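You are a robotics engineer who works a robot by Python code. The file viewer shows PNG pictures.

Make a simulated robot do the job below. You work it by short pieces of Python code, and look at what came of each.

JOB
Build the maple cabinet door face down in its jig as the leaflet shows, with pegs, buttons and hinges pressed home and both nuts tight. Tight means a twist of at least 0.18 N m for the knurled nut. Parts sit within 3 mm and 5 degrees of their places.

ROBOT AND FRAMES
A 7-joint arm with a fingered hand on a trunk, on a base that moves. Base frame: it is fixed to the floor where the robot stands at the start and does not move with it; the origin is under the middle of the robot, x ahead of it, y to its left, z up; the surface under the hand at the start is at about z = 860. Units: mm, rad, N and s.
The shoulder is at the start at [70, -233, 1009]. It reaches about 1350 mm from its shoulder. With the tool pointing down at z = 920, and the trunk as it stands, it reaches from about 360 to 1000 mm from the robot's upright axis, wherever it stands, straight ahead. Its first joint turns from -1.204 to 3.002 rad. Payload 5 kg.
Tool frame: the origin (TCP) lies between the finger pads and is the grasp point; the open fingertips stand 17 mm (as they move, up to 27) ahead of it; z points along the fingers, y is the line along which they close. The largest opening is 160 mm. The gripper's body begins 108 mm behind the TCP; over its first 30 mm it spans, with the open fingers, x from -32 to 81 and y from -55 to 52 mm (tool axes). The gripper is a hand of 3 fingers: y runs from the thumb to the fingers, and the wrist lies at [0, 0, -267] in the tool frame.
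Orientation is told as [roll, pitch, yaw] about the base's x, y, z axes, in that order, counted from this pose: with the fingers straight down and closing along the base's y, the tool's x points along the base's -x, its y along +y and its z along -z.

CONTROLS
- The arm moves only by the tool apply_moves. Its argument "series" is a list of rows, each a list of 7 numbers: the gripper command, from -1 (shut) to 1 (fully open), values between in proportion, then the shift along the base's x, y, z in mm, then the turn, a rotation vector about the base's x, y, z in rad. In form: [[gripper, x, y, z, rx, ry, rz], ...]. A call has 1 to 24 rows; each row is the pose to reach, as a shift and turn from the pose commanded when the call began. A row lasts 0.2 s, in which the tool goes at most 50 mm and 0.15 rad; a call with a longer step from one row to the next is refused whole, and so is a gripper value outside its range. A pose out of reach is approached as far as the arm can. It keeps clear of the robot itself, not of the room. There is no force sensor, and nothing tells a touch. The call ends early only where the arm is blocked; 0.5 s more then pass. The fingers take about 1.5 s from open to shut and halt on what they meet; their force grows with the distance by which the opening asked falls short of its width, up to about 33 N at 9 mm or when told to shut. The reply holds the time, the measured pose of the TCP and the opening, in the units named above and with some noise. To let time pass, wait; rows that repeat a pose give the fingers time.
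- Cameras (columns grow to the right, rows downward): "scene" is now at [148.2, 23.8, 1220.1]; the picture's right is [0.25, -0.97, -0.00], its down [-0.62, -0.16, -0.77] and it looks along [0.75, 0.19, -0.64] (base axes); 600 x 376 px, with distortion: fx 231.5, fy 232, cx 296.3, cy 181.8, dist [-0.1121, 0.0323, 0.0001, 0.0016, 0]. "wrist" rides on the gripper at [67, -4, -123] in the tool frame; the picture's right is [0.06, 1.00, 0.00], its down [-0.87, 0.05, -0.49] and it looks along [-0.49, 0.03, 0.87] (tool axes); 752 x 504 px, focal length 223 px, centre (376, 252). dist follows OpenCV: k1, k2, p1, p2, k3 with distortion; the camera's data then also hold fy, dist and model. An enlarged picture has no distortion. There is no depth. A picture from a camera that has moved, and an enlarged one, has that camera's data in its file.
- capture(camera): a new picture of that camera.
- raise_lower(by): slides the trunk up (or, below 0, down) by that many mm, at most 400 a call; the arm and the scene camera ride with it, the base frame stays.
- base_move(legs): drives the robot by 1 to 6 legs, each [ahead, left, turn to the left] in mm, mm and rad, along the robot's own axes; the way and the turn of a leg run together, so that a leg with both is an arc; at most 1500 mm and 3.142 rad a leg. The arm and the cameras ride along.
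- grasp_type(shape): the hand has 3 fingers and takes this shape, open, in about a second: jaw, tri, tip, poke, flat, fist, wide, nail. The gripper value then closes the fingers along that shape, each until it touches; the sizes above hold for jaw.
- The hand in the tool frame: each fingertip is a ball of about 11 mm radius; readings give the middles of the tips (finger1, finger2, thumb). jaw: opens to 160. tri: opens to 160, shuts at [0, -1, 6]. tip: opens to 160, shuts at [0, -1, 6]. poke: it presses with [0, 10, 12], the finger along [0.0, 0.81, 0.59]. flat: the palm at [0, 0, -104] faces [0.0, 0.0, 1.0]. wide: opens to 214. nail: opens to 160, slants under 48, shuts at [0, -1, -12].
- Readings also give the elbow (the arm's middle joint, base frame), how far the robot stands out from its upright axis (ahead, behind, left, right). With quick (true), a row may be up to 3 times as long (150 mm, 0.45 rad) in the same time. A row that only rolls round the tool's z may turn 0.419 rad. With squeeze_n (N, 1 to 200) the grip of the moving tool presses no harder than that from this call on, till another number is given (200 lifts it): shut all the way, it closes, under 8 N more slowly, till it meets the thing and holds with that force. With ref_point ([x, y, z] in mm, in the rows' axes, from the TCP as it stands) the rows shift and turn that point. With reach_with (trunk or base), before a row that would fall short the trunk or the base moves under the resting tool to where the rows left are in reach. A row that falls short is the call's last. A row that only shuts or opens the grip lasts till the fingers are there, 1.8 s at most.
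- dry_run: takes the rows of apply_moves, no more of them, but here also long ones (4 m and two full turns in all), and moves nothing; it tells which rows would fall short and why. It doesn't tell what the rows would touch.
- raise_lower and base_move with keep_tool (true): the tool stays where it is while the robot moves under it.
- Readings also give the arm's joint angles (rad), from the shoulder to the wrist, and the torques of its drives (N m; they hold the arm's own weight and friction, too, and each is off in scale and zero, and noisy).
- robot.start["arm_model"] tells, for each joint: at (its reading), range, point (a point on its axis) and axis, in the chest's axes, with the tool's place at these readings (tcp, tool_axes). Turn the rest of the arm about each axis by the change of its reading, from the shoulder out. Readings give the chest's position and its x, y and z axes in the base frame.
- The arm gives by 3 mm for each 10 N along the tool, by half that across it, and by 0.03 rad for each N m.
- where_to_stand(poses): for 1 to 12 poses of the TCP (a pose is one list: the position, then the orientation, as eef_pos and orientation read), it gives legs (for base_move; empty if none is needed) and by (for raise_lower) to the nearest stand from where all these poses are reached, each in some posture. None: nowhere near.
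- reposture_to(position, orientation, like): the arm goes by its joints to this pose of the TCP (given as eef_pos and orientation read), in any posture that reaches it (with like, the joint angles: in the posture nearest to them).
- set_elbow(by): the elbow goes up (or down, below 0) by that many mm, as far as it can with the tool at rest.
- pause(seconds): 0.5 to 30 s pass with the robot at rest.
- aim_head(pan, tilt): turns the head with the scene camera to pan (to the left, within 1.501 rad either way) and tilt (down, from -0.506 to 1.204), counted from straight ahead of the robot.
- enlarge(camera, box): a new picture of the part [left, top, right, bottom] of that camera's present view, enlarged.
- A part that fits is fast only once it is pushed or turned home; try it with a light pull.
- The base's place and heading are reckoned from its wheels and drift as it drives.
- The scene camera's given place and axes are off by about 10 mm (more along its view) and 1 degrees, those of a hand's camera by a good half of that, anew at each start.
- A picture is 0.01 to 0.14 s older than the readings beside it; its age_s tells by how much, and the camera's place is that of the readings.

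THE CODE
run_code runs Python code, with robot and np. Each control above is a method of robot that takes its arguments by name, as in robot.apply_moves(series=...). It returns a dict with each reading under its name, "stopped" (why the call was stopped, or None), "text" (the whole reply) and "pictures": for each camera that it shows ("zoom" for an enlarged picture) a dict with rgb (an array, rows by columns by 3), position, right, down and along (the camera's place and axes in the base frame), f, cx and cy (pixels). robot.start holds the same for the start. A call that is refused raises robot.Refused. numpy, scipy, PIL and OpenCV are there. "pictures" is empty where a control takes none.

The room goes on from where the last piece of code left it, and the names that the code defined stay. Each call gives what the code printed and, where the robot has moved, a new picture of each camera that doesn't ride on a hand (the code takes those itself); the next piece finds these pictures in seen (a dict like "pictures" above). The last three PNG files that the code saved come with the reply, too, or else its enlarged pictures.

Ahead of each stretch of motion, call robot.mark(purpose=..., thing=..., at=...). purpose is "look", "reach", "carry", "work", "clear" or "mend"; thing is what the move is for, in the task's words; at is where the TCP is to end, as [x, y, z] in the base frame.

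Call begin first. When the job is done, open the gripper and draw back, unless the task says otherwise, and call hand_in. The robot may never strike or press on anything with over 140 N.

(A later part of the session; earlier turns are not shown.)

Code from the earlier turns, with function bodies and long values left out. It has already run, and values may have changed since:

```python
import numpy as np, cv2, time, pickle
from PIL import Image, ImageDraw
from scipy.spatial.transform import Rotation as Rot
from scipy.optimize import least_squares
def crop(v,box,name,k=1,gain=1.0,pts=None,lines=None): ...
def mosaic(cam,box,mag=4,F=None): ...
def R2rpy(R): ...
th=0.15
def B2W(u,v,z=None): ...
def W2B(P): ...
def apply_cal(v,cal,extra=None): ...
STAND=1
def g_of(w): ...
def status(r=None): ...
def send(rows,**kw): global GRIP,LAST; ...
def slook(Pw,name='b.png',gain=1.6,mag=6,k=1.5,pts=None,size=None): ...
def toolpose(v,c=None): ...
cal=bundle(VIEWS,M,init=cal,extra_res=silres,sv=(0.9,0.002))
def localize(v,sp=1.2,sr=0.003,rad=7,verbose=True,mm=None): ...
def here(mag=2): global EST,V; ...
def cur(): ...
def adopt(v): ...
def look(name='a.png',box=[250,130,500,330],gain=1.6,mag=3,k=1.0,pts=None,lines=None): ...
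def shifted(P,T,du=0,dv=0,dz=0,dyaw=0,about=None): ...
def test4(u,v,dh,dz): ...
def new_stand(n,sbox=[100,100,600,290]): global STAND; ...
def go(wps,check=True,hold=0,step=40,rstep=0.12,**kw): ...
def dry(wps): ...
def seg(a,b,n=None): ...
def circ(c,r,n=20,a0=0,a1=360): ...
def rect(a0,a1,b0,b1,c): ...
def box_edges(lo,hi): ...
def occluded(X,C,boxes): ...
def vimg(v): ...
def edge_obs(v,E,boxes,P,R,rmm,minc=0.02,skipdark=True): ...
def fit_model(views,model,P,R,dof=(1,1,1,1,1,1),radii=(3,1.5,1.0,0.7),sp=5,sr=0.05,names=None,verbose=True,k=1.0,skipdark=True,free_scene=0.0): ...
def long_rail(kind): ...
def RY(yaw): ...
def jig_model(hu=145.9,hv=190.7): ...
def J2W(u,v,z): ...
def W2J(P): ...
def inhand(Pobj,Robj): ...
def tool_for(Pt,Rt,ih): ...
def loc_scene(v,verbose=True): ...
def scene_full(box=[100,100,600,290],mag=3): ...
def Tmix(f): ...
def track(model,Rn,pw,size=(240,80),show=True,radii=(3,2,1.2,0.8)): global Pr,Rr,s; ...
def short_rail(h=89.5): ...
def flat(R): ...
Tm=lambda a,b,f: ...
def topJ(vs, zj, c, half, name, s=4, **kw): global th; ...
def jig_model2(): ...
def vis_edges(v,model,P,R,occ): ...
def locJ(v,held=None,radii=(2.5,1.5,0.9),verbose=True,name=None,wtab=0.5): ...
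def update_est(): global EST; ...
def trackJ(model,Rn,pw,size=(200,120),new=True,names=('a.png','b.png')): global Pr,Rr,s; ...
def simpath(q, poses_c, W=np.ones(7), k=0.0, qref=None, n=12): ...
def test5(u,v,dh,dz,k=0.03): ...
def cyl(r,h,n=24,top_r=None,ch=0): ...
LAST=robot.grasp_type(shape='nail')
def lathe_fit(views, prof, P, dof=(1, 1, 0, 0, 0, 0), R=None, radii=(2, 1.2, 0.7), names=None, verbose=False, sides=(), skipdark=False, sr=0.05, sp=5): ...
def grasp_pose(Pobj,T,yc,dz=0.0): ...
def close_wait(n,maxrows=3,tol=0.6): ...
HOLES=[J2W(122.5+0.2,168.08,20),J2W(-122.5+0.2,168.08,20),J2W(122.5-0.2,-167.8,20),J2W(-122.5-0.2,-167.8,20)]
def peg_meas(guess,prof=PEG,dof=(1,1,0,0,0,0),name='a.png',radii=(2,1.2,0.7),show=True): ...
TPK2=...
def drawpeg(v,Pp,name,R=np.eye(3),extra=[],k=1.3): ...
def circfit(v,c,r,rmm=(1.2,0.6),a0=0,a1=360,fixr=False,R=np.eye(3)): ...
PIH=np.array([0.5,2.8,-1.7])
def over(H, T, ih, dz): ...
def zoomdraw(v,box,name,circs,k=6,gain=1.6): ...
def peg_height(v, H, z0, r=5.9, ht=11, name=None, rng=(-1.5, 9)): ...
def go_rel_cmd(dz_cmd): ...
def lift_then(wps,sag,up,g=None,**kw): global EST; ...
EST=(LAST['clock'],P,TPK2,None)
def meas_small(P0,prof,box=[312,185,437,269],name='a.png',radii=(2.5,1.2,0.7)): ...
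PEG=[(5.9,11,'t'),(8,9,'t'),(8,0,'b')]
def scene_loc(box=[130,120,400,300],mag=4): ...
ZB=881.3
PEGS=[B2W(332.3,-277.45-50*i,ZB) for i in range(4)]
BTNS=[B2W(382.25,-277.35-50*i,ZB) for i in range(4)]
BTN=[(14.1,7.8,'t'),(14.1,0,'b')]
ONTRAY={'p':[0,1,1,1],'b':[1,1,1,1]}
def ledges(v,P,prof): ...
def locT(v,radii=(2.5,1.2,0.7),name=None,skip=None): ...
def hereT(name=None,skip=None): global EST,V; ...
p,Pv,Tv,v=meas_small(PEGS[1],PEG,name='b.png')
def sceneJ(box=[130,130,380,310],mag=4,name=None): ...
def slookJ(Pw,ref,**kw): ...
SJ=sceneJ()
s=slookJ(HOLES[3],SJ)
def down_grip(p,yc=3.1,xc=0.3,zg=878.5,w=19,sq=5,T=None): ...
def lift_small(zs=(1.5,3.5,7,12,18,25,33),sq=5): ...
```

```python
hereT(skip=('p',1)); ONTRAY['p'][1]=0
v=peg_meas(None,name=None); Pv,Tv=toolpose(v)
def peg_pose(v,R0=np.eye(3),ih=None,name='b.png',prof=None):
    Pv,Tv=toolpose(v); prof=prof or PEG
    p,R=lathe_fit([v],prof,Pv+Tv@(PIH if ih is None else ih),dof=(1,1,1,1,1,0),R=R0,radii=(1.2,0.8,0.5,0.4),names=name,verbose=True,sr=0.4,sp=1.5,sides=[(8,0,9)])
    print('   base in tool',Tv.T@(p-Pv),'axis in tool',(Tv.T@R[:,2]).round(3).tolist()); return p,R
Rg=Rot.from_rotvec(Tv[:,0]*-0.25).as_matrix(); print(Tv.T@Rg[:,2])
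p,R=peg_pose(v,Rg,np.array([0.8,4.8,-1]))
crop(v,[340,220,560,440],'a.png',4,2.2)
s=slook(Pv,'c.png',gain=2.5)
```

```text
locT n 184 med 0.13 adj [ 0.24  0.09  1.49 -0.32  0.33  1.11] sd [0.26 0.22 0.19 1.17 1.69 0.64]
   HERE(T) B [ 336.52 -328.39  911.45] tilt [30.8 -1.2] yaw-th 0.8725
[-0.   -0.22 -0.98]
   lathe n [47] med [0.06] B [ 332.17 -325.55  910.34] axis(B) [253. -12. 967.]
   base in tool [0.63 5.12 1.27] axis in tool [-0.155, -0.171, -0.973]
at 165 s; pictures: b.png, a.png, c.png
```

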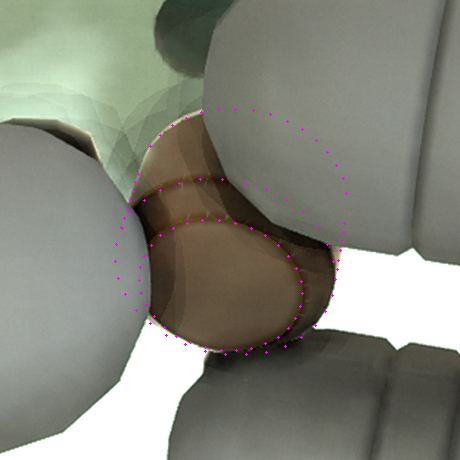

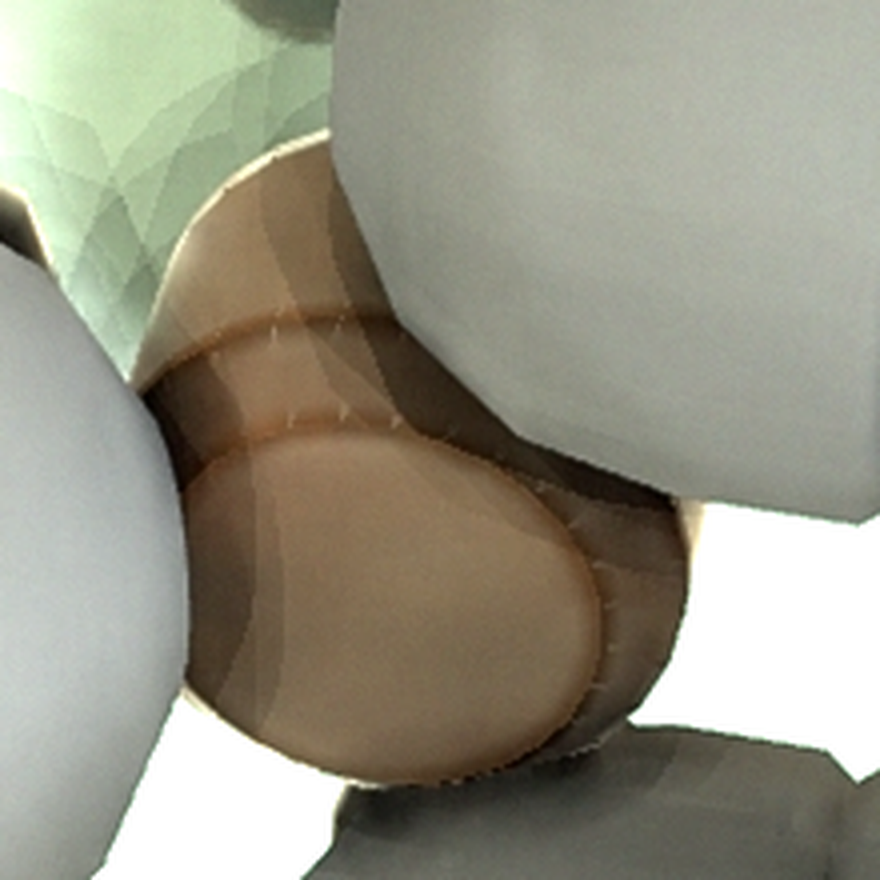

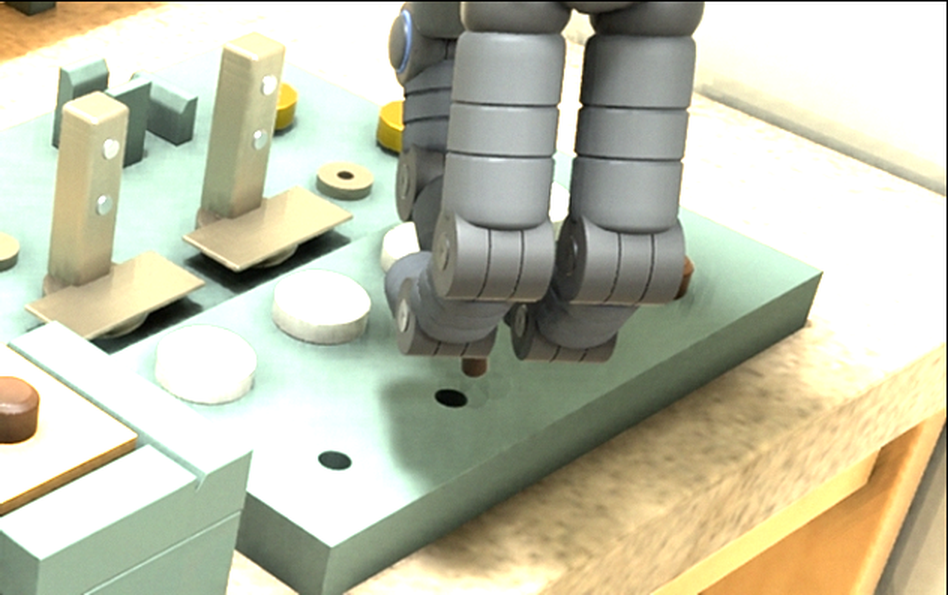

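```python
v0=v
send([[-1,0,0,0.3,0,0,0],[-1,0,0,0.6,0,0,0],[-1,0,0,1,0,0,0]],squeeze_n=3); status()
v=peg_meas(None,name=None); p,R=peg_pose(v,R,np.array([0.63,5.12,1.27]))
crop(v,[340,220,560,440],'a.png',4,2.2)
```

```text
t 165.8 B [ 334.7 -327.6  911.6] rpy [0.03, -0.002] yaw-th 0.870 w 2.9 q [ 2.48  0.6  -2.24  2.02 -1.19  0.63 -0.25] elbowB [ -79. -417. 1371.] stop None
   tips [[15.5, 10.7, -12.0], [-15.2, 8.8, -11.3], [0.3, -13.8, -13.9]] tq [48.02, -11.13, 20.6, -10.85, 0.2, -0.24, 0.03] chest z 1006.9
   lathe n [50] med [0.05] B [ 332.07 -325.66  908.81] axis(B) [243.   4. 970.]
   base in tool [0.34 4.88 1.74] axis in tool [-0.161, -0.154, -0.975]
at 166 s; pictures: scene, b.png, a.png
```

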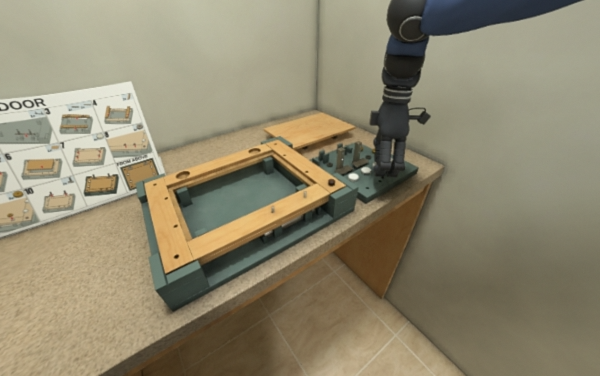

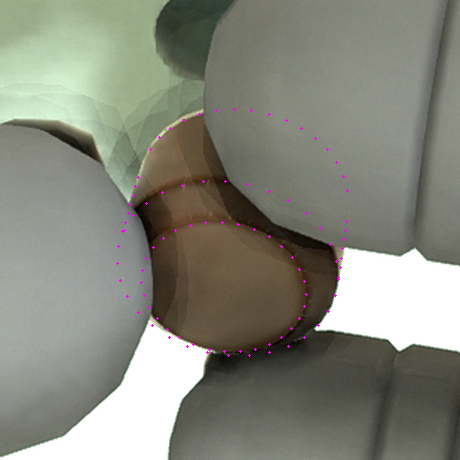

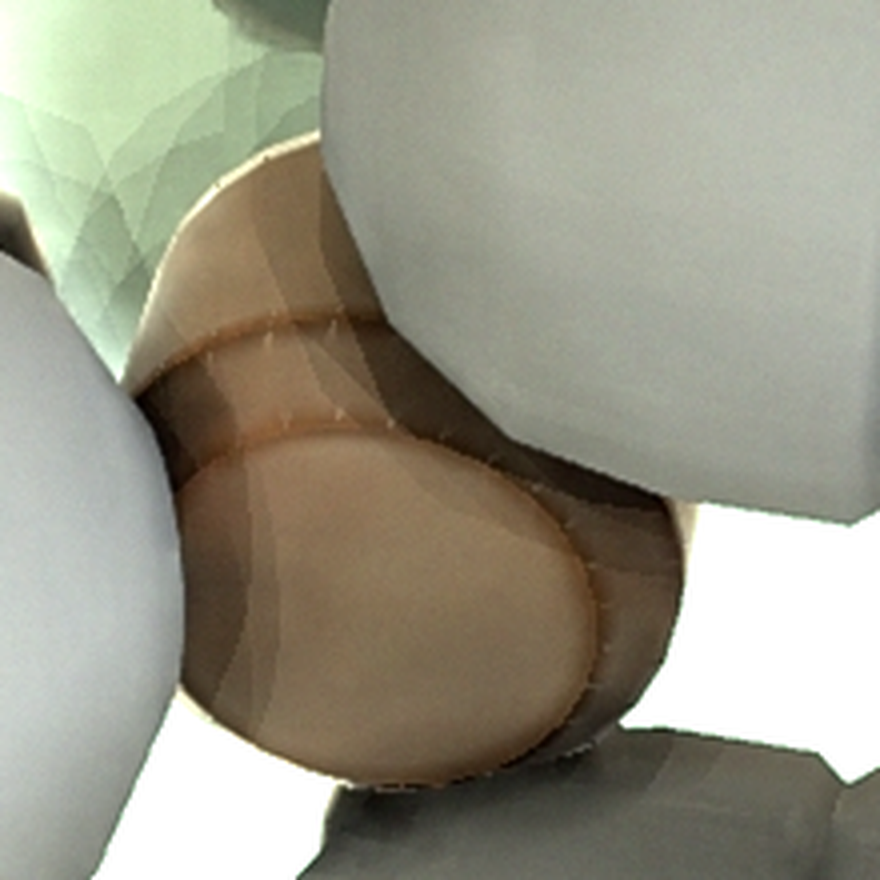

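```python
def upright(T,a):
    # smallest turn of T that makes the tool-frame axis a point up
    w=T@a; w/=np.linalg.norm(w); ax=np.cross(w,[0,0,1.]); an=np.arcsin(np.linalg.norm(ax))
    return Rot.from_rotvec(ax/np.linalg.norm(ax)*an).as_matrix()@T
a2=np.array([-0.158,-0.162,-0.974]); ih2=np.array([0.45,5.0,1.5])
T2=upright(TPK2,a2); Pt=over(HOLES[2],T2,ih2,28)
P,T=cur()
go([(P+[0,0,45],T,-1),(B2W(400,-255,985),Tm(T,T2,0.3),-1),(Pt+B2W(-40,-15,22),T2,-1),(Pt,T2,-1,15)],hold=2,step=36,squeeze_n=3)
here(); locJ(V); update_est()
v=peg_meas(None,name='a.png'); p,R=peg_pose(v,np.eye(3),ih2); print(W2J(p),W2J(HOLES[2]))
SJ=sceneJ(); s=slookJ(HOLES[2],SJ); crop(s,[0,0,s.img.shape[1],s.img.shape[0]],'c.png',1.5,1.8)
```

```text
t 169.1 B [ 598.03 -169.88  963.8 ] rpy [-0.164, -0.151] yaw-th 0.882 w 2.9 q [ 2.35  0.25 -2.02  1.72 -1.03  0.55  0.  ] elbowB [ 110. -321. 1385.] stop None
   tips [[15.5, 10.7, -12.0], [-15.2, 8.8, -11.3], [0.3, -13.8, -13.9]] tq [57.2, 3.85, 21.3, -12.49, 0.72, -0.47, 0.05] chest z 1007.7
   loc n=446 med 0.15 adj [-0.44 -0.83 -0.61 -0.78  1.97  0.84] sd [0.13 0.17 0.13 0.2  0.36 0.32]
   HERE B [ 598.6  -171.18  964.45] tilt [-162.6 -151.3] yaw-th 0.8835
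   locJ wrist n 260 med 0.13 table 446 0.13 adj [ 0.05 -0.95 -1.07 -0.2   1.65  1.83] sd [0.09 0.04 0.08 0.22 0.19 0.26]
   HERE(J) [ 126.53 -172.64   51.06] tilt [-162.6 -152. ] yaw-J 0.8872
   lathe n [46] med [0.08] B [ 595.97 -168.26  960.9 ] axis(B) [  -6.   28. 1000.]
   base in tool [0.13 4.73 2.44] axis in tool [-0.169, -0.137, -0.976]
[ 123.43 -169.67   47.9 ] [ 122.3 -167.8   20. ]
   locJ scene n 1024 med 0.21 table 261 0.05 adj [ 1.6  -1.04  0.15  0.33  0.59 -0.04] sd [0.09 0.15 0.14 0.19 0.16 0.2 ]
at 169 s; pictures: scene, a.png, b.png, c.png
```

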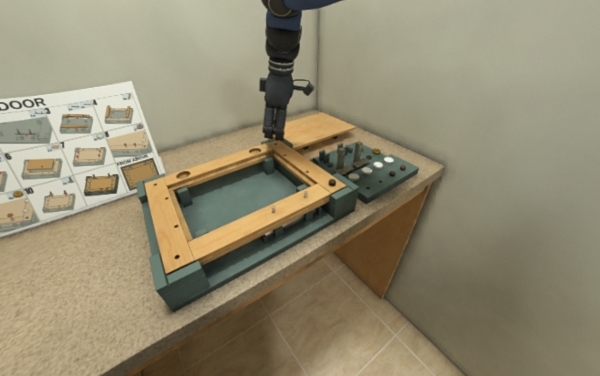

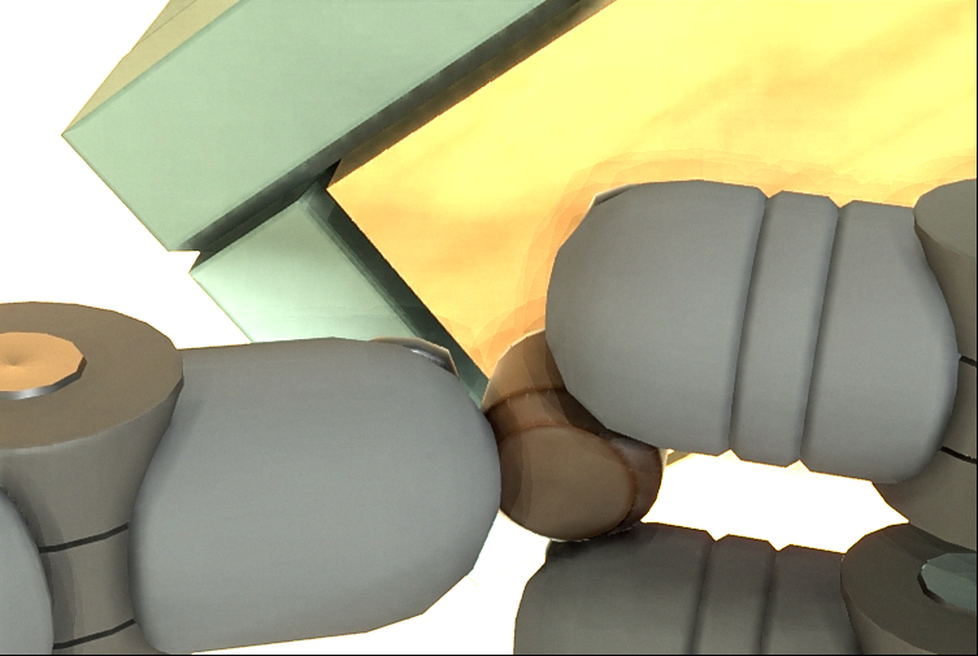

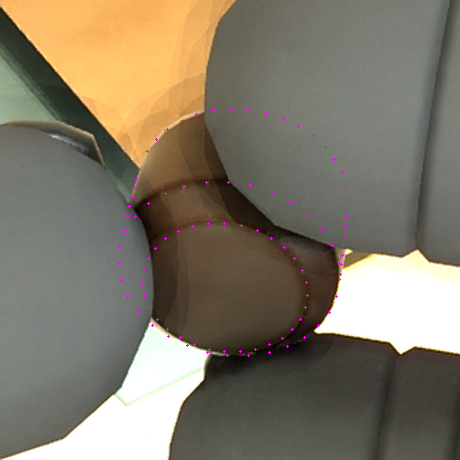

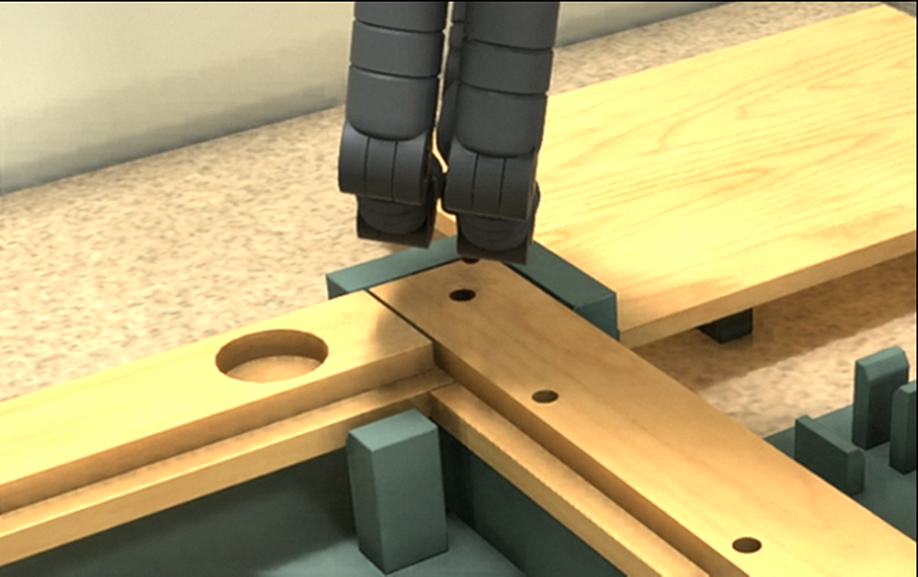

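```python
H=HOLES[2]; uv=s.proj(H[None])[0].astype(int)
tip=p-R[:,2]*19
zoomdraw(s,[uv[0]-35,uv[1]-50,uv[0]+35,uv[1]+15],'c.png',[(H,4.45,(255,0,0)),(tip,3,(0,0,255)),(tip+[0,0,1.5],4,(0,255,255))],k=12,gain=2)
print(W2J(tip),W2B(s.pos))
```

```text
[ 123.56 -170.22   28.9 ] [  54.83  132.82 1241.99]
at 169 s; pictures: c.png
```

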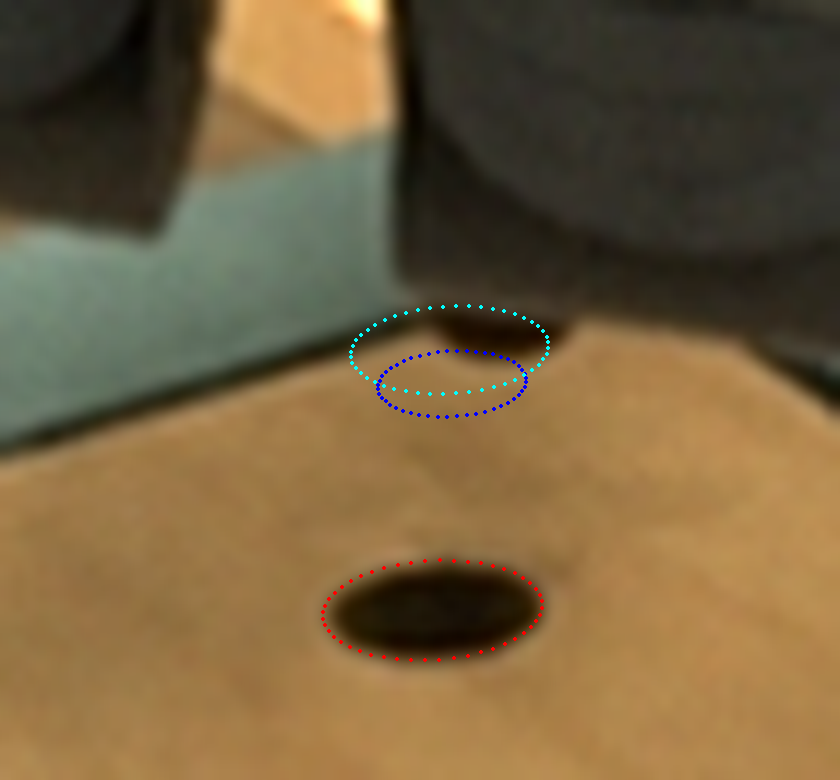

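```python
ray=(v.pos-p)/np.linalg.norm(v.pos-p)
box0=np.array([uv[0]-35,uv[1]-50])
for dl in (0,2,3,4):
    t_=tip+ray*dl; print(dl,(s.proj(t_[None])[0]-box0+.5)*12,W2J(t_))
dl=2.9
p_=p+ray*dl; P,T=cur(); ih2=T.T@(p_-P); a2=T.T@R[:,2]; print(ih2,a2)
tip_ih=ih2-a2*19
T3=upright(T,(a2+np.array([-0.158,-0.162,-0.974]))/2)
go([(over(H,T3,tip_ih,5),T3,-1,3),(over(H,T3,tip_ih,2.5),T3,-1,3)],hold=2,squeeze_n=3)
here(); locJ(V); update_est(); P,T=cur(); print('tip',W2J(P+T@tip_ih),W2J(H))
v=peg_meas(None,name='a.png')
SJ=sceneJ(); s=slookJ(H,SJ); uv=s.proj(H[None])[0].astype(int); tip=P+T@tip_ih
zoomdraw(s,[uv[0]-35,uv[1]-50,uv[0]+35,uv[1]+15],'c.png',[(H,4.45,(255,0,0)),(tip,3,(0,0,255)),(tip+[0,0,1.5],4,(0,255,255))],k=12,gain=2)
```

```text
0 [452.23 383.65] [ 123.56 -170.22   28.9 ]
2 [477.71 349.42] [ 122.7  -171.03   30.51]
3 [490.48 332.26] [ 122.27 -171.44   31.32]
4 [503.27 315.08] [ 121.84 -171.85   32.13]
[ 1.47  4.53 -0.13] [-0.17 -0.14 -0.98]
t 170.6 B [ 598.82 -166.66  955.4 ] rpy [-0.158, -0.171] yaw-th 0.881 w 2.9 q [ 2.33  0.26 -2.02  1.73 -1.01  0.54  0.02] elbowB [ 109. -328. 1374.] stop None
   tips [[15.5, 10.7, -12.0], [-15.2, 8.8, -11.3], [0.3, -13.8, -13.9]] tq [56.77, 3.2, 20.52, -12.3, 0.78, -0.38, -0.04] chest z 1007.5
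   loc n=395 med 0.17 adj [ 0.03  0.2   1.11  0.52  0.91 -0.63] sd [0.12 0.16 0.13 0.21 0.35 0.33]
   HERE B [ 598.86 -167.2   955.91] tilt [-154.8 -170.5] yaw-th 0.8819
   locJ wrist n 260 med 0.14 table 395 0.14 adj [ 0.5  -0.01  0.67  1.2   0.56  0.35] sd [0.09 0.04 0.08 0.22 0.19 0.26]
   HERE(J) [ 126.75 -168.75   42.54] tilt [-154.8 -171.3] yaw-J 0.8856
tip [ 122.66 -167.11   22.73] [ 122.3 -167.8   20. ]
   locJ scene n 1019 med 0.21 table 259 0.05 adj [ 1.6  -1.    0.13  0.27  0.58 -0.03] sd [0.09 0.15 0.14 0.2  0.16 0.2 ]
at 171 s; pictures: scene, a.png, c.png
```

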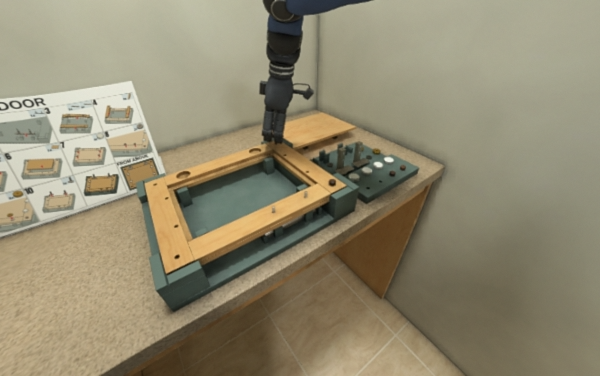

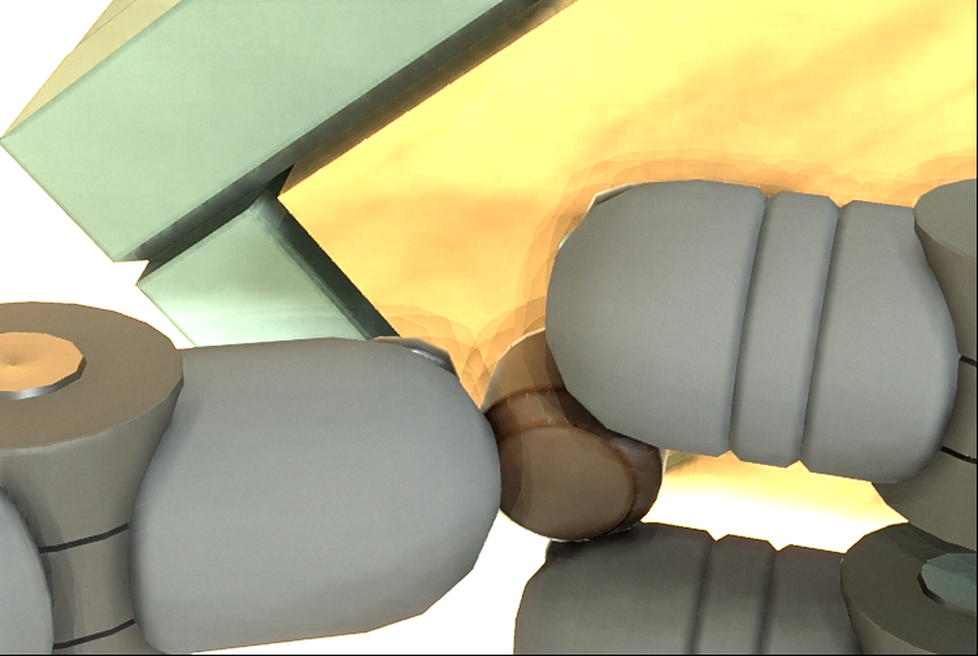

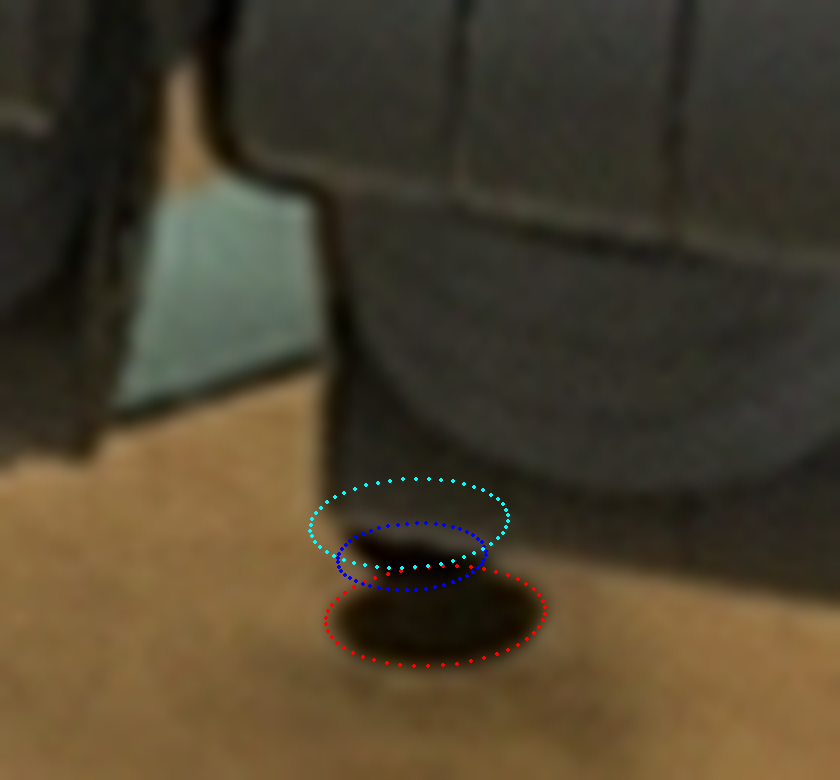

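```python
P,T=cur()
go([(over(H,T,tip_ih,1),T,-1,2),(over(H,T,tip_ih,-10),T,-1,3.5)],hold=1,squeeze_n=3)
here(); locJ(V); update_est(); P,T=cur(); print('tip',W2J(P+T@tip_ih),W2J(H))
v=peg_meas(None,name='a.png'); s=slook(H,'c.png',gain=2)
```

```text
t 172.2 B [ 598.01 -165.32  943.  ] rpy [-0.157, -0.17] yaw-th 0.880 w 2.9 q [ 2.32  0.26 -2.02  1.74 -1.    0.52  0.02] elbowB [ 110. -334. 1370.] stop None
   tips [[15.5, 10.7, -12.0], [-15.2, 8.8, -11.3], [0.3, -13.8, -13.9]] tq [57.01, 3.51, 21.32, -11.63, 0.74, -0.45, 0.06] chest z 1007.5
   loc n=370 med 0.15 adj [ 0.12 -0.96  0.5  -0.02  1.85  0.23] sd [0.12 0.16 0.13 0.23 0.36 0.33]
   HERE B [ 598.58 -167.26  943.41] tilt [-154.3 -170.9] yaw-th 0.8820
   locJ wrist n 254 med 0.14 table 370 0.13 adj [ 0.67 -0.98 -0.05  0.75  1.49  1.19] sd [0.09 0.04 0.1  0.26 0.19 0.28]
   HERE(J) [ 126.58 -168.62   29.94] tilt [-154.2 -171.7] yaw-J 0.8857
tip [ 122.49 -166.97   10.13] [ 122.3 -167.8   20. ]
at 172 s; pictures: scene, a.png, c.png
```

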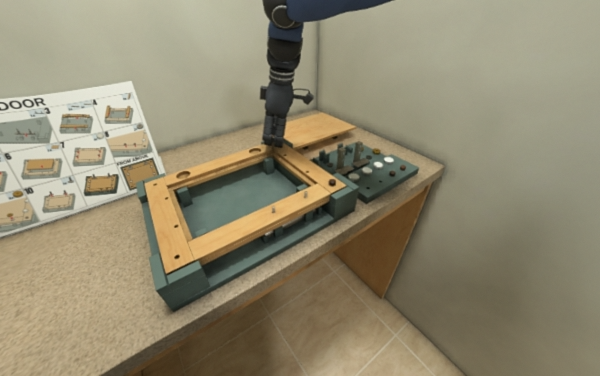

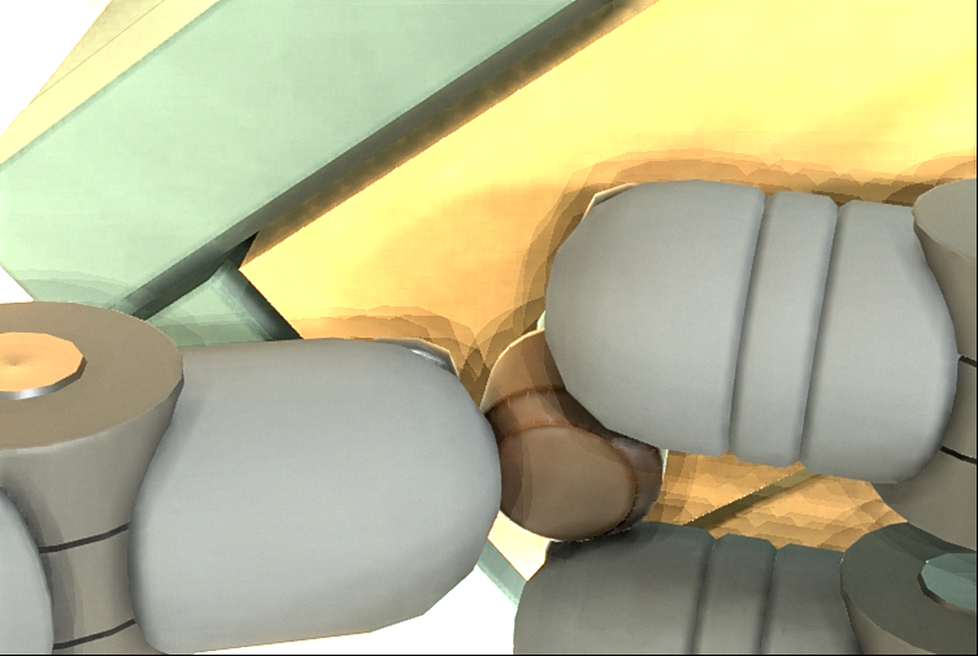

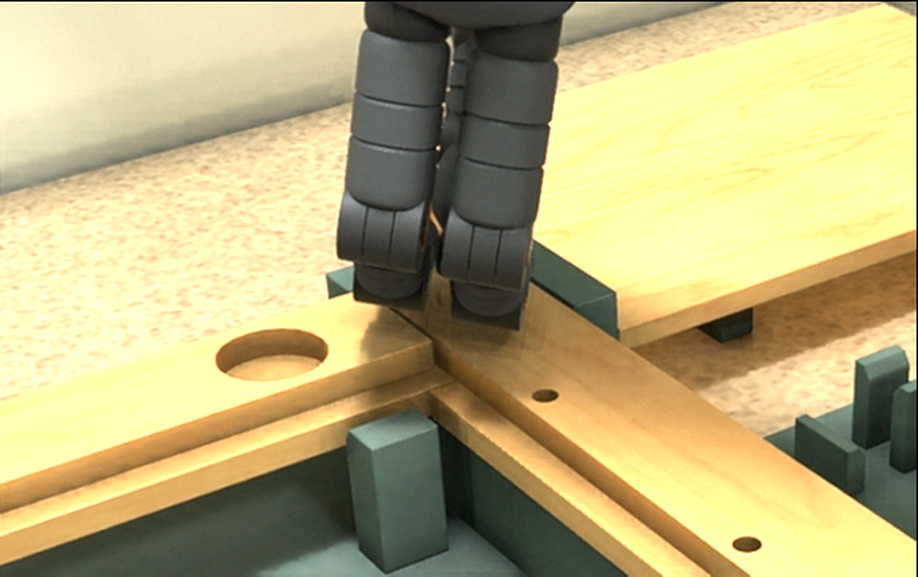

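```python
def press_pose(H,z,T=None):
    T=TPK2 if T is None else T
    P=H-T@np.array([0.3,2.2,-4]); P[2]=z; return P
robot.mark(purpose='work',thing='peg',at=[float(x) for x in press_pose(H,936)])
P,T=cur(); Pp=press_pose(H,952)
send([[g_of(15),0,0,0,0,0,0]],squeeze_n=200)
EST=(LAST['clock'],P,T,None)
go([(P+(Pp-P)*0.6,Tm(T,TPK2,0.6),g_of(15)),(Pp,TPK2,-1)],rstep=0.08,hold=1)
here(); locJ(V); update_est()
vB=peg_meas(None,name='b.png'); print(peg_height(vB,H,0,rng=(-1,12)))
P,T=cur(); print((press_pose(H,952)-P))
```

```text
t 174.9 B [ 596.43 -166.4   953.3 ] rpy [0.027, 0.005] yaw-th 0.875 w 0.0 q [ 2.34  0.09 -2.12  1.54 -1.16  0.81 -0.15] elbowB [ 168. -262. 1387.] stop None
   tips [[15.0, 7.0, -11.6], [-15.3, 6.8, -13.0], [0.0, -9.1, -13.5]] tq [60.92, 8.34, 17.41, -12.46, 0.09, -0.18, -0.03] chest z 1007.4
   loc n=387 med 0.08 adj [-0.53 -0.06  0.21  0.43  1.82 -0.21] sd [0.14 0.14 0.14 0.28 0.36 0.32]
   HERE B [ 597.22 -167.45  952.49] tilt [30.   4.4] yaw-th 0.8753
   locJ wrist n 413 med 0.20 table 387 0.25 adj [-0.29 -0.51 -0.1   1.23  1.37  0.18] sd [0.13 0.07 0.07 0.24 0.24 0.29]
   HERE(J) [ 124.91 -169.24   39.24] tilt [30.   3.5] yaw-J 0.8784
(np.float64(0.7795481604583756), np.float64(0.019400559830432595), (np.float64(7.307575790203013), np.float64(1.0)))
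[-0.86  0.22 -0.24]
at 175 s; pictures: scene, b.png
```

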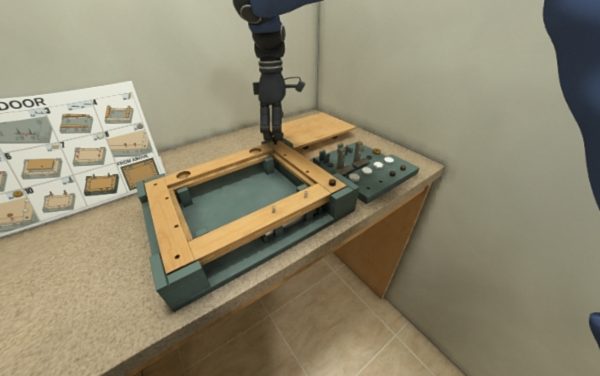

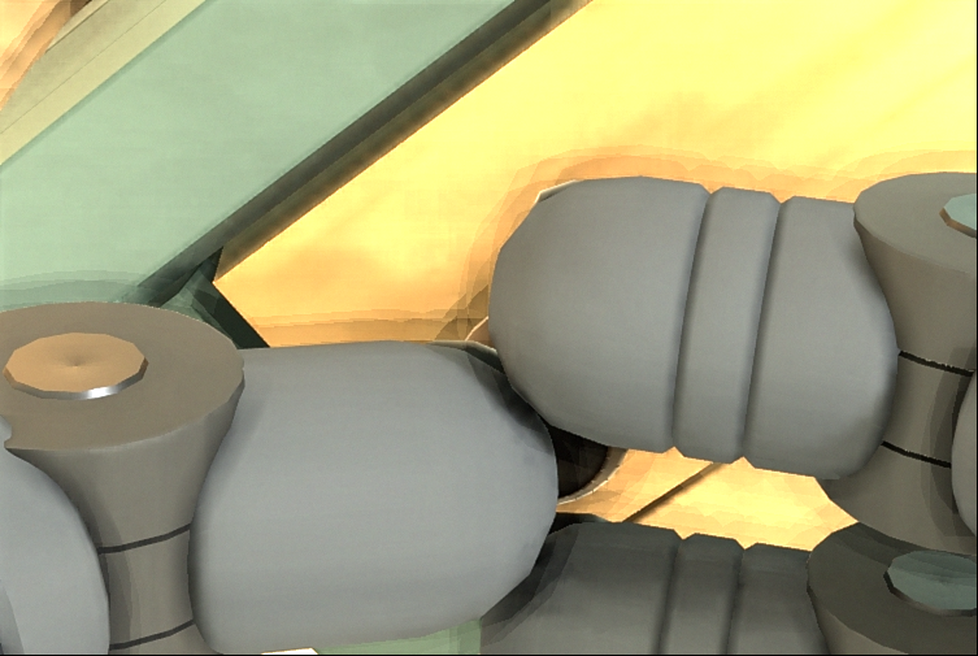

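```python
def press(H,zc=922.5,z1=947,T=None):
    T=TPK2 if T is None else T
    P,_=cur(); z0=LAST['eef_pos'][2]
    go([(press_pose(H,z1,T),T,-1,4),(press_pose(H,zc,T),T,-1,5)],hold=1)
    here(); locJ(V); update_est(); P1,_=cur()
    sag=press_pose(H,zc,T)-P1; print('sag',sag,'force ~',-sag[2]/0.3); return sag
sag=press(H)
vB=peg_meas(None,name=None)
zoomdraw(vB,[440,340,560,440],'b.png',[(H+[0,0,9],8,(255,0,0)),(H+[0,0,11],8,(0,0,255))],k=7)
s=slook(H,'c.png',gain=2)
```

```text
t 176.9 B [ 596.6  -167.94  937.2 ] rpy [0.02, -0.001] yaw-th 0.872 w 0.0 q [ 2.32  0.1  -2.12  1.55 -1.14  0.78 -0.13] elbowB [ 171. -270. 1380.] stop None
   tips [[14.1, 3.2, -15.1], [-15.5, 4.3, -16.1], [0.3, -4.5, -18.1]] tq [29.6, -1.78, 6.14, 0.68, 0.81, 0.35, -0.02] chest z 1008.2
   loc n=343 med 0.11 adj [-0.32 -0.94  0.03  0.7   2.61 -0.02] sd [0.14 0.14 0.14 0.28 0.36 0.35]
   HERE B [ 596.55 -168.17  937.33] tilt [22.8 -2.6] yaw-th 0.8749
   locJ wrist n 335 med 0.24 table 343 0.16 adj [ 0.19 -1.21 -0.59  1.94  2.05  1.12] sd [0.13 0.06 0.08 0.24 0.22 0.29]
   HERE(J) [ 124.5  -169.73   23.8 ] tilt [23.  -3.9] yaw-J 0.8787
sag [ -0.53   0.76 -14.3 ] force ~ 47.67965555149507
at 177 s; pictures: scene, b.png, c.png
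```

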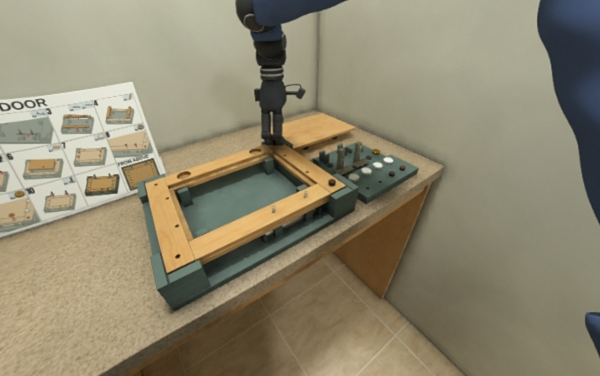

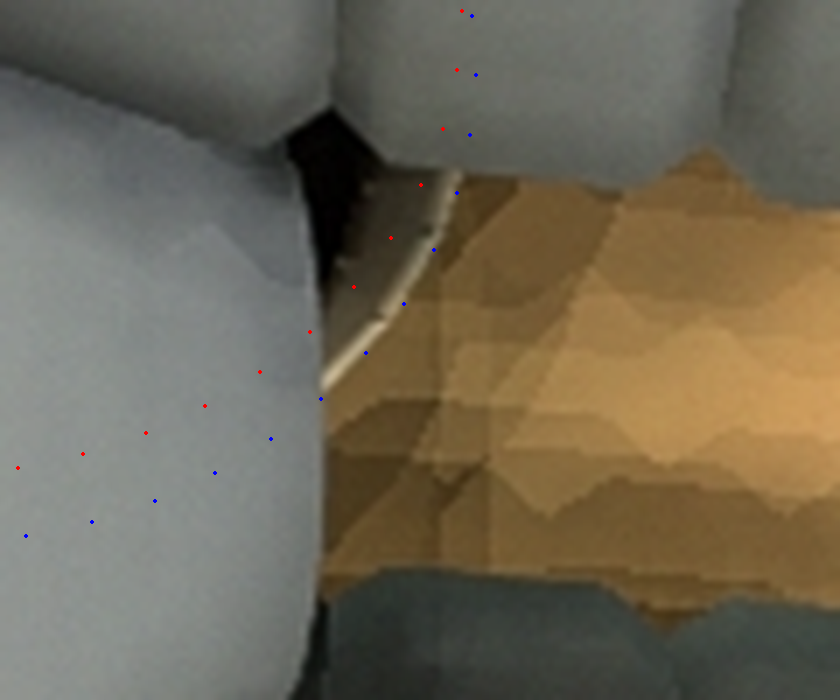

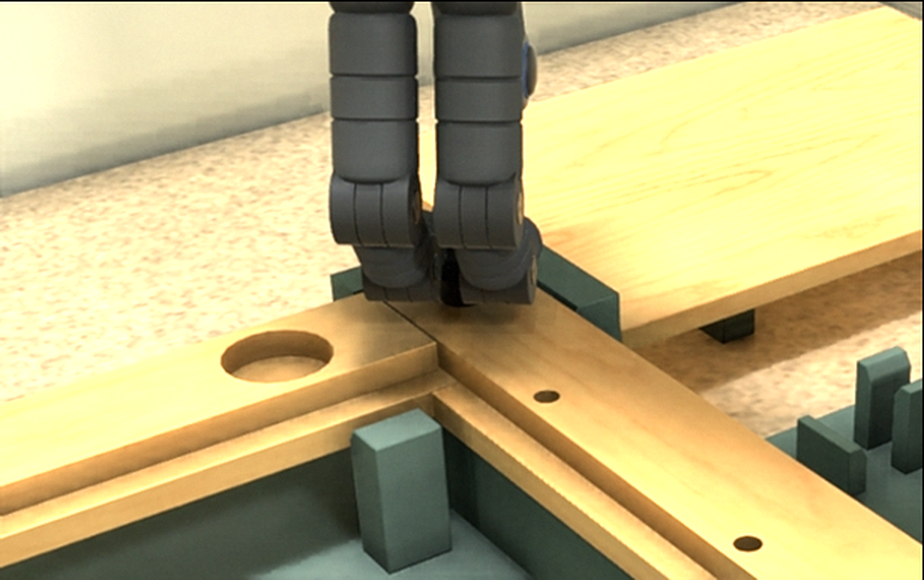

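```python
def check_base(H,name='c.png',r=8,h=9):
    global SJ
    SJ=sceneJ(); s=slookJ(H,SJ); uv=s.proj(H[None])[0].astype(int); n=int(r*s.f/np.linalg.norm(H-s.pos)*2.2)
    zoomdraw(s,[uv[0]-n,uv[1]-int(n*1.2),uv[0]+n,uv[1]+int(n*0.7)],name,[(H,r,(255,0,0)),(H+[0,0,h],r,(0,0,255))],k=800/(2*n),gain=2.5)
check_base(H)
```

```text
locJ scene n 929 med 0.22 table 264 0.05 adj [ 1.39 -1.2   0.59  0.54  0.88  0.18] sd [0.09 0.15 0.14 0.18 0.16 0.2 ]
at 177 s; pictures: c.png
```

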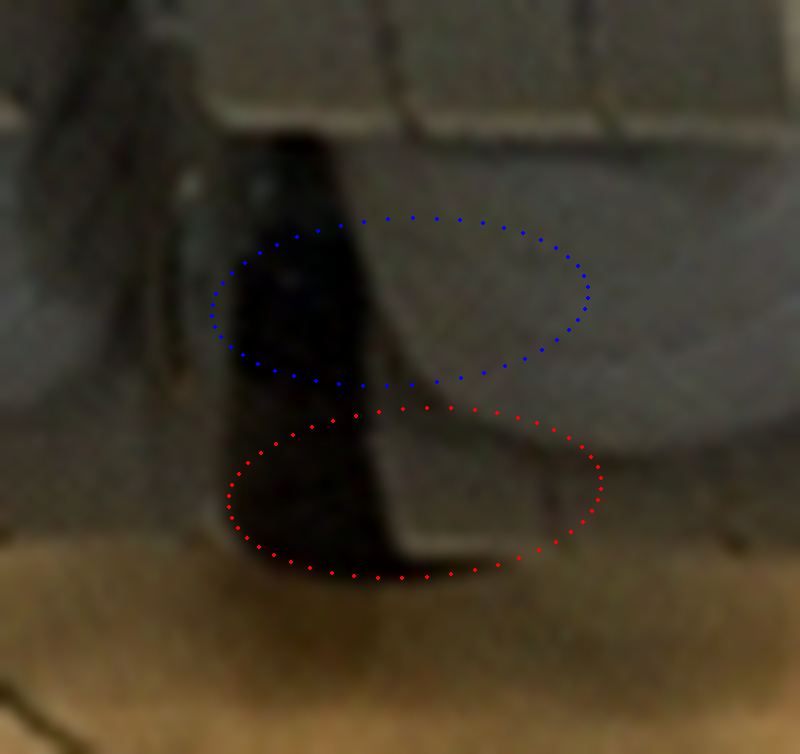

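```python
T=TPK2; P,_=cur()
Pg=grasp_pose(PEGS[2],T,3.1); Pg[2]=878.5
robot.mark(purpose='reach',thing='peg',at=[float(x) for x in Pg])
EST=(LAST['clock'],P,TPK2,None)
lift_then([(B2W(540,-200,980),T,g_of(10)),(B2W(385,-325,975),T,g_of(19)),(Pg+B2W(3,3,55),T,g_of(19)),(Pg+[0,0,18],T,g_of(19),16)],sag,22,hold=2,step=42)
hereT(); p,Pv,Tv,v=meas_small(PEGS[2],PEG)
```

```text
t 180.4 B [ 331.59 -379.01  896.2 ] rpy [0.027, 0.004] yaw-th 0.874 w 18.0 q [ 2.45  0.63 -2.28  1.96 -1.22  0.59 -0.36] elbowB [ -83. -429. 1355.] stop None
   tips [[15.1, 20.1, -10.6], [-14.4, 20.0, -12.3], [0.3, -21.1, -12.6]] tq [50.53, -11.97, 20.73, -10.08, 0.26, -0.1, -0.05] chest z 1007.5
   locT n 163 med 0.11 adj [ 0.7  -0.32  0.97  1.88 -1.21  2.76] sd [0.23 0.18 0.22 1.23 1.59 0.67]
   HERE(T) B [ 333.26 -379.97  896.22] tilt [26.9  1.6] yaw-th 0.8772
   lathe n [68] med [0.13] B [ 332.12 -377.39  881.3 ] axis(B) [   0.    0. 1000.]
   in tool [-1.28  2.12 14.98] TCP(B) [ 333.26 -379.97  896.22]
at 180 s; pictures: scene, a.png
```

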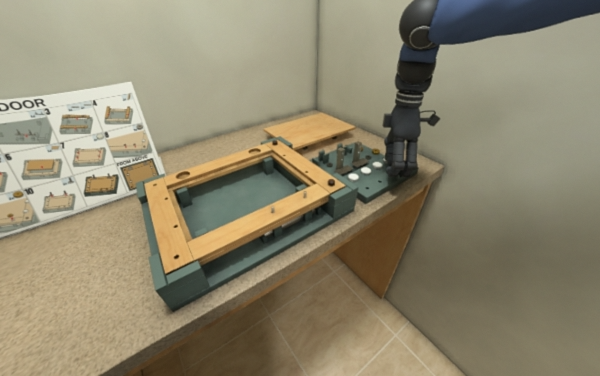

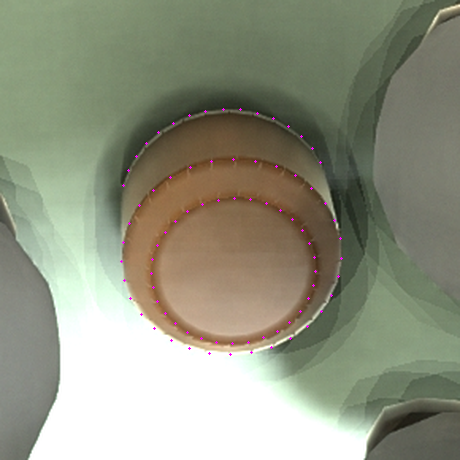

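```python
def land(p,yc=3.0,xc=0.3,zg=878.3,w=19,bias=(-1.3,0.2),T=None,prof=None):
    T=TPK2 if T is None else T
    Pg=p-T@np.array([xc,yc,0])+B2W(*bias,0); Pg[2]=zg
    go([(Pg+[0,0,10],T,g_of(w),8),(Pg,T,g_of(w),6)],hold=1)
    hereT(); return meas_small(p,prof or PEG)
p,Pv,Tv,v=land(p)
```

```text
t 181.6 B [ 333.22 -377.54  879.9 ] rpy [0.027, 0.003] yaw-th 0.863 w 18.8 q [ 2.43  0.64 -2.28  1.98 -1.21  0.57 -0.34] elbowB [ -82. -435. 1348.] stop None
   tips [[14.5, 20.3, -11.7], [-14.4, 20.0, -12.3], [0.4, -20.9, -14.2]] tq [47.12, -12.35, 19.98, -7.87, 0.43, -0.1, 0.0] chest z 1007.6
   locT n 152 med 0.14 adj [ 0.31 -1.89  0.54  1.88 -0.66  1.38] sd [0.21 0.18 0.2  1.31 1.58 1.  ]
   HERE(T) B [ 333.93 -378.36  880.57] tilt [28.5  3.5] yaw-th 0.8687
   lathe n [70] med [0.09] B [ 332.16 -377.42  881.3 ] axis(B) [   0.    0. 1000.]
   in tool [ 0.42  1.98 -0.67] TCP(B) [ 333.93 -378.36  880.57]
at 182 s; pictures: scene, a.png
```

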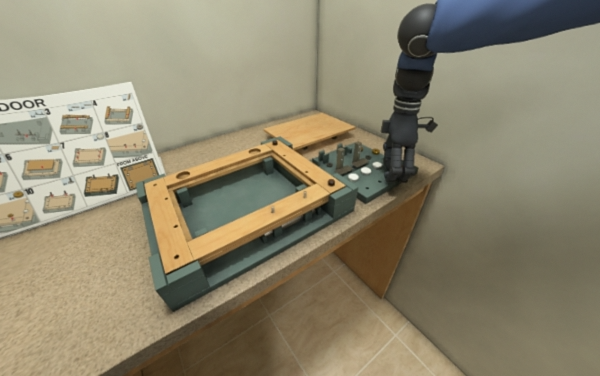

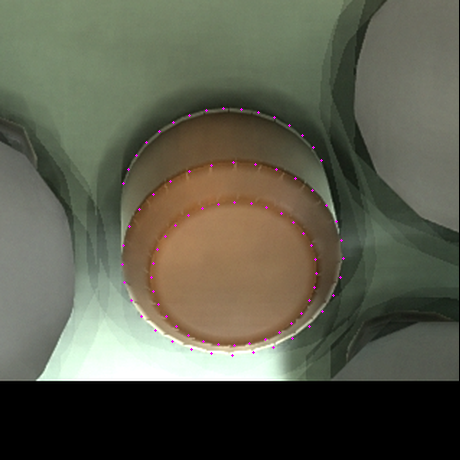

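```python
def close_on(p,Pv,Tv,yc=2.9,xc=0.4,dz=-0.7,sq=5,n=5):
    ih=Tv.T@(p-Pv); d=Tv@np.array([ih[0]-xc,ih[1]-yc,0]); d[2]=dz; d=list(map(float,d))
    send([[-1,d[0],d[1],d[2]-0.1*(i%2),0,0,0] for i in range(n)],squeeze_n=sq); status()
close_on(p,Pv,Tv)
v=peg_meas(None,name='b.png')
```

```text
t 182.9 B [ 334.87 -377.99  879.7 ] rpy [0.026, 0.004] yaw-th 0.867 w 4.6 q [ 2.42  0.64 -2.28  1.97 -1.21  0.57 -0.34] elbowB [ -81. -435. 1346.] stop None
   tips [[14.9, 11.1, -12.0], [-15.4, 10.2, -11.7], [-0.7, -15.2, -13.4]] tq [47.18, -11.39, 17.78, -7.9, -0.14, -0.22, 0.0] chest z 1007.5
at 183 s; pictures: scene, b.png
```

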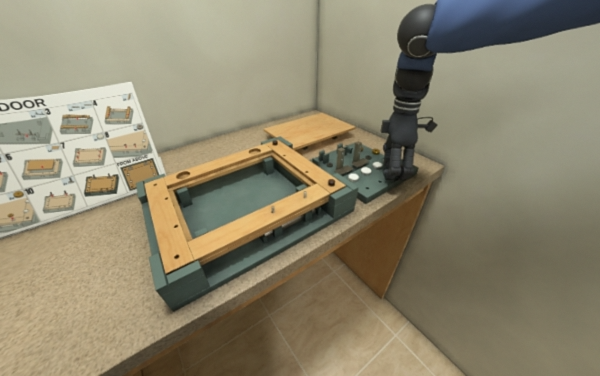

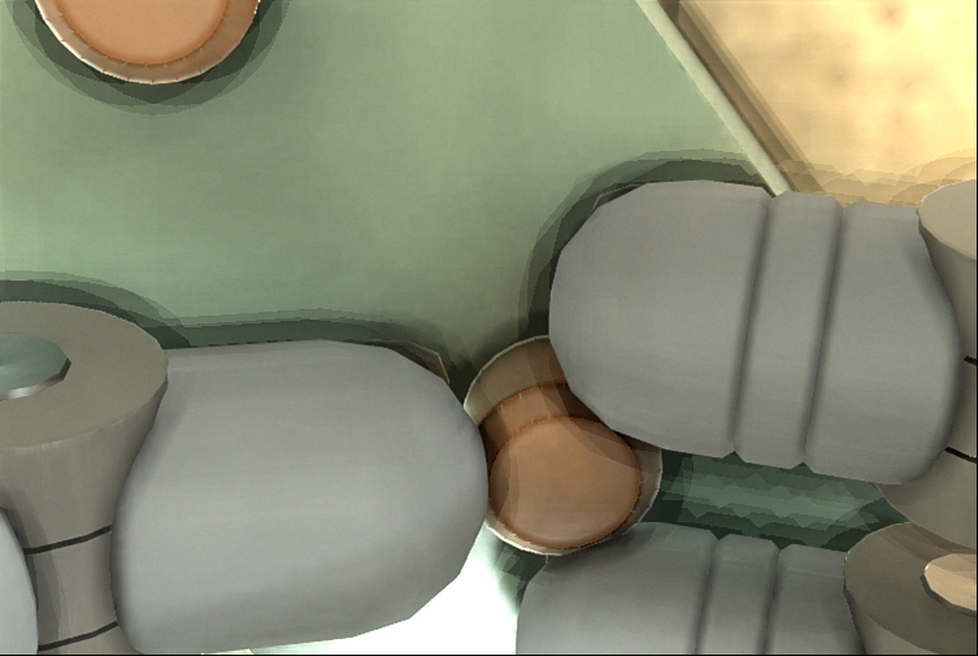

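```python
robot.mark(purpose='carry',thing='peg',at=[float(x) for x in over(HOLES[1],TPK2,PIH,8)])
def lift_small(zs=(1.5,3,5,8,12,17,23,32),sq=5,du=0.9):
    send([[-1,*map(float,B2W(du*min(1,z/5),0.1*du,z)),0,0,0] for z in zs],squeeze_n=sq); status()
lift_small()
v=peg_meas(None,name='a.png'); ONTRAY['p'][2]=0
```

```text
t 185.0 B [ 335.01 -377.1   910.2 ] rpy [0.027, 0.003] yaw-th 0.865 w 0.0 q [ 2.45  0.63 -2.26  1.95 -1.24  0.61 -0.36] elbowB [ -89. -426. 1356.] stop None
   tips [[15.1, 6.0, -13.0], [-14.9, 4.7, -13.2], [0.3, -9.9, -14.2]] tq [49.9, -13.16, 21.74, -10.41, 0.1, -0.11, -0.06] chest z 1007.5
at 185 s; pictures: scene, a.png
```

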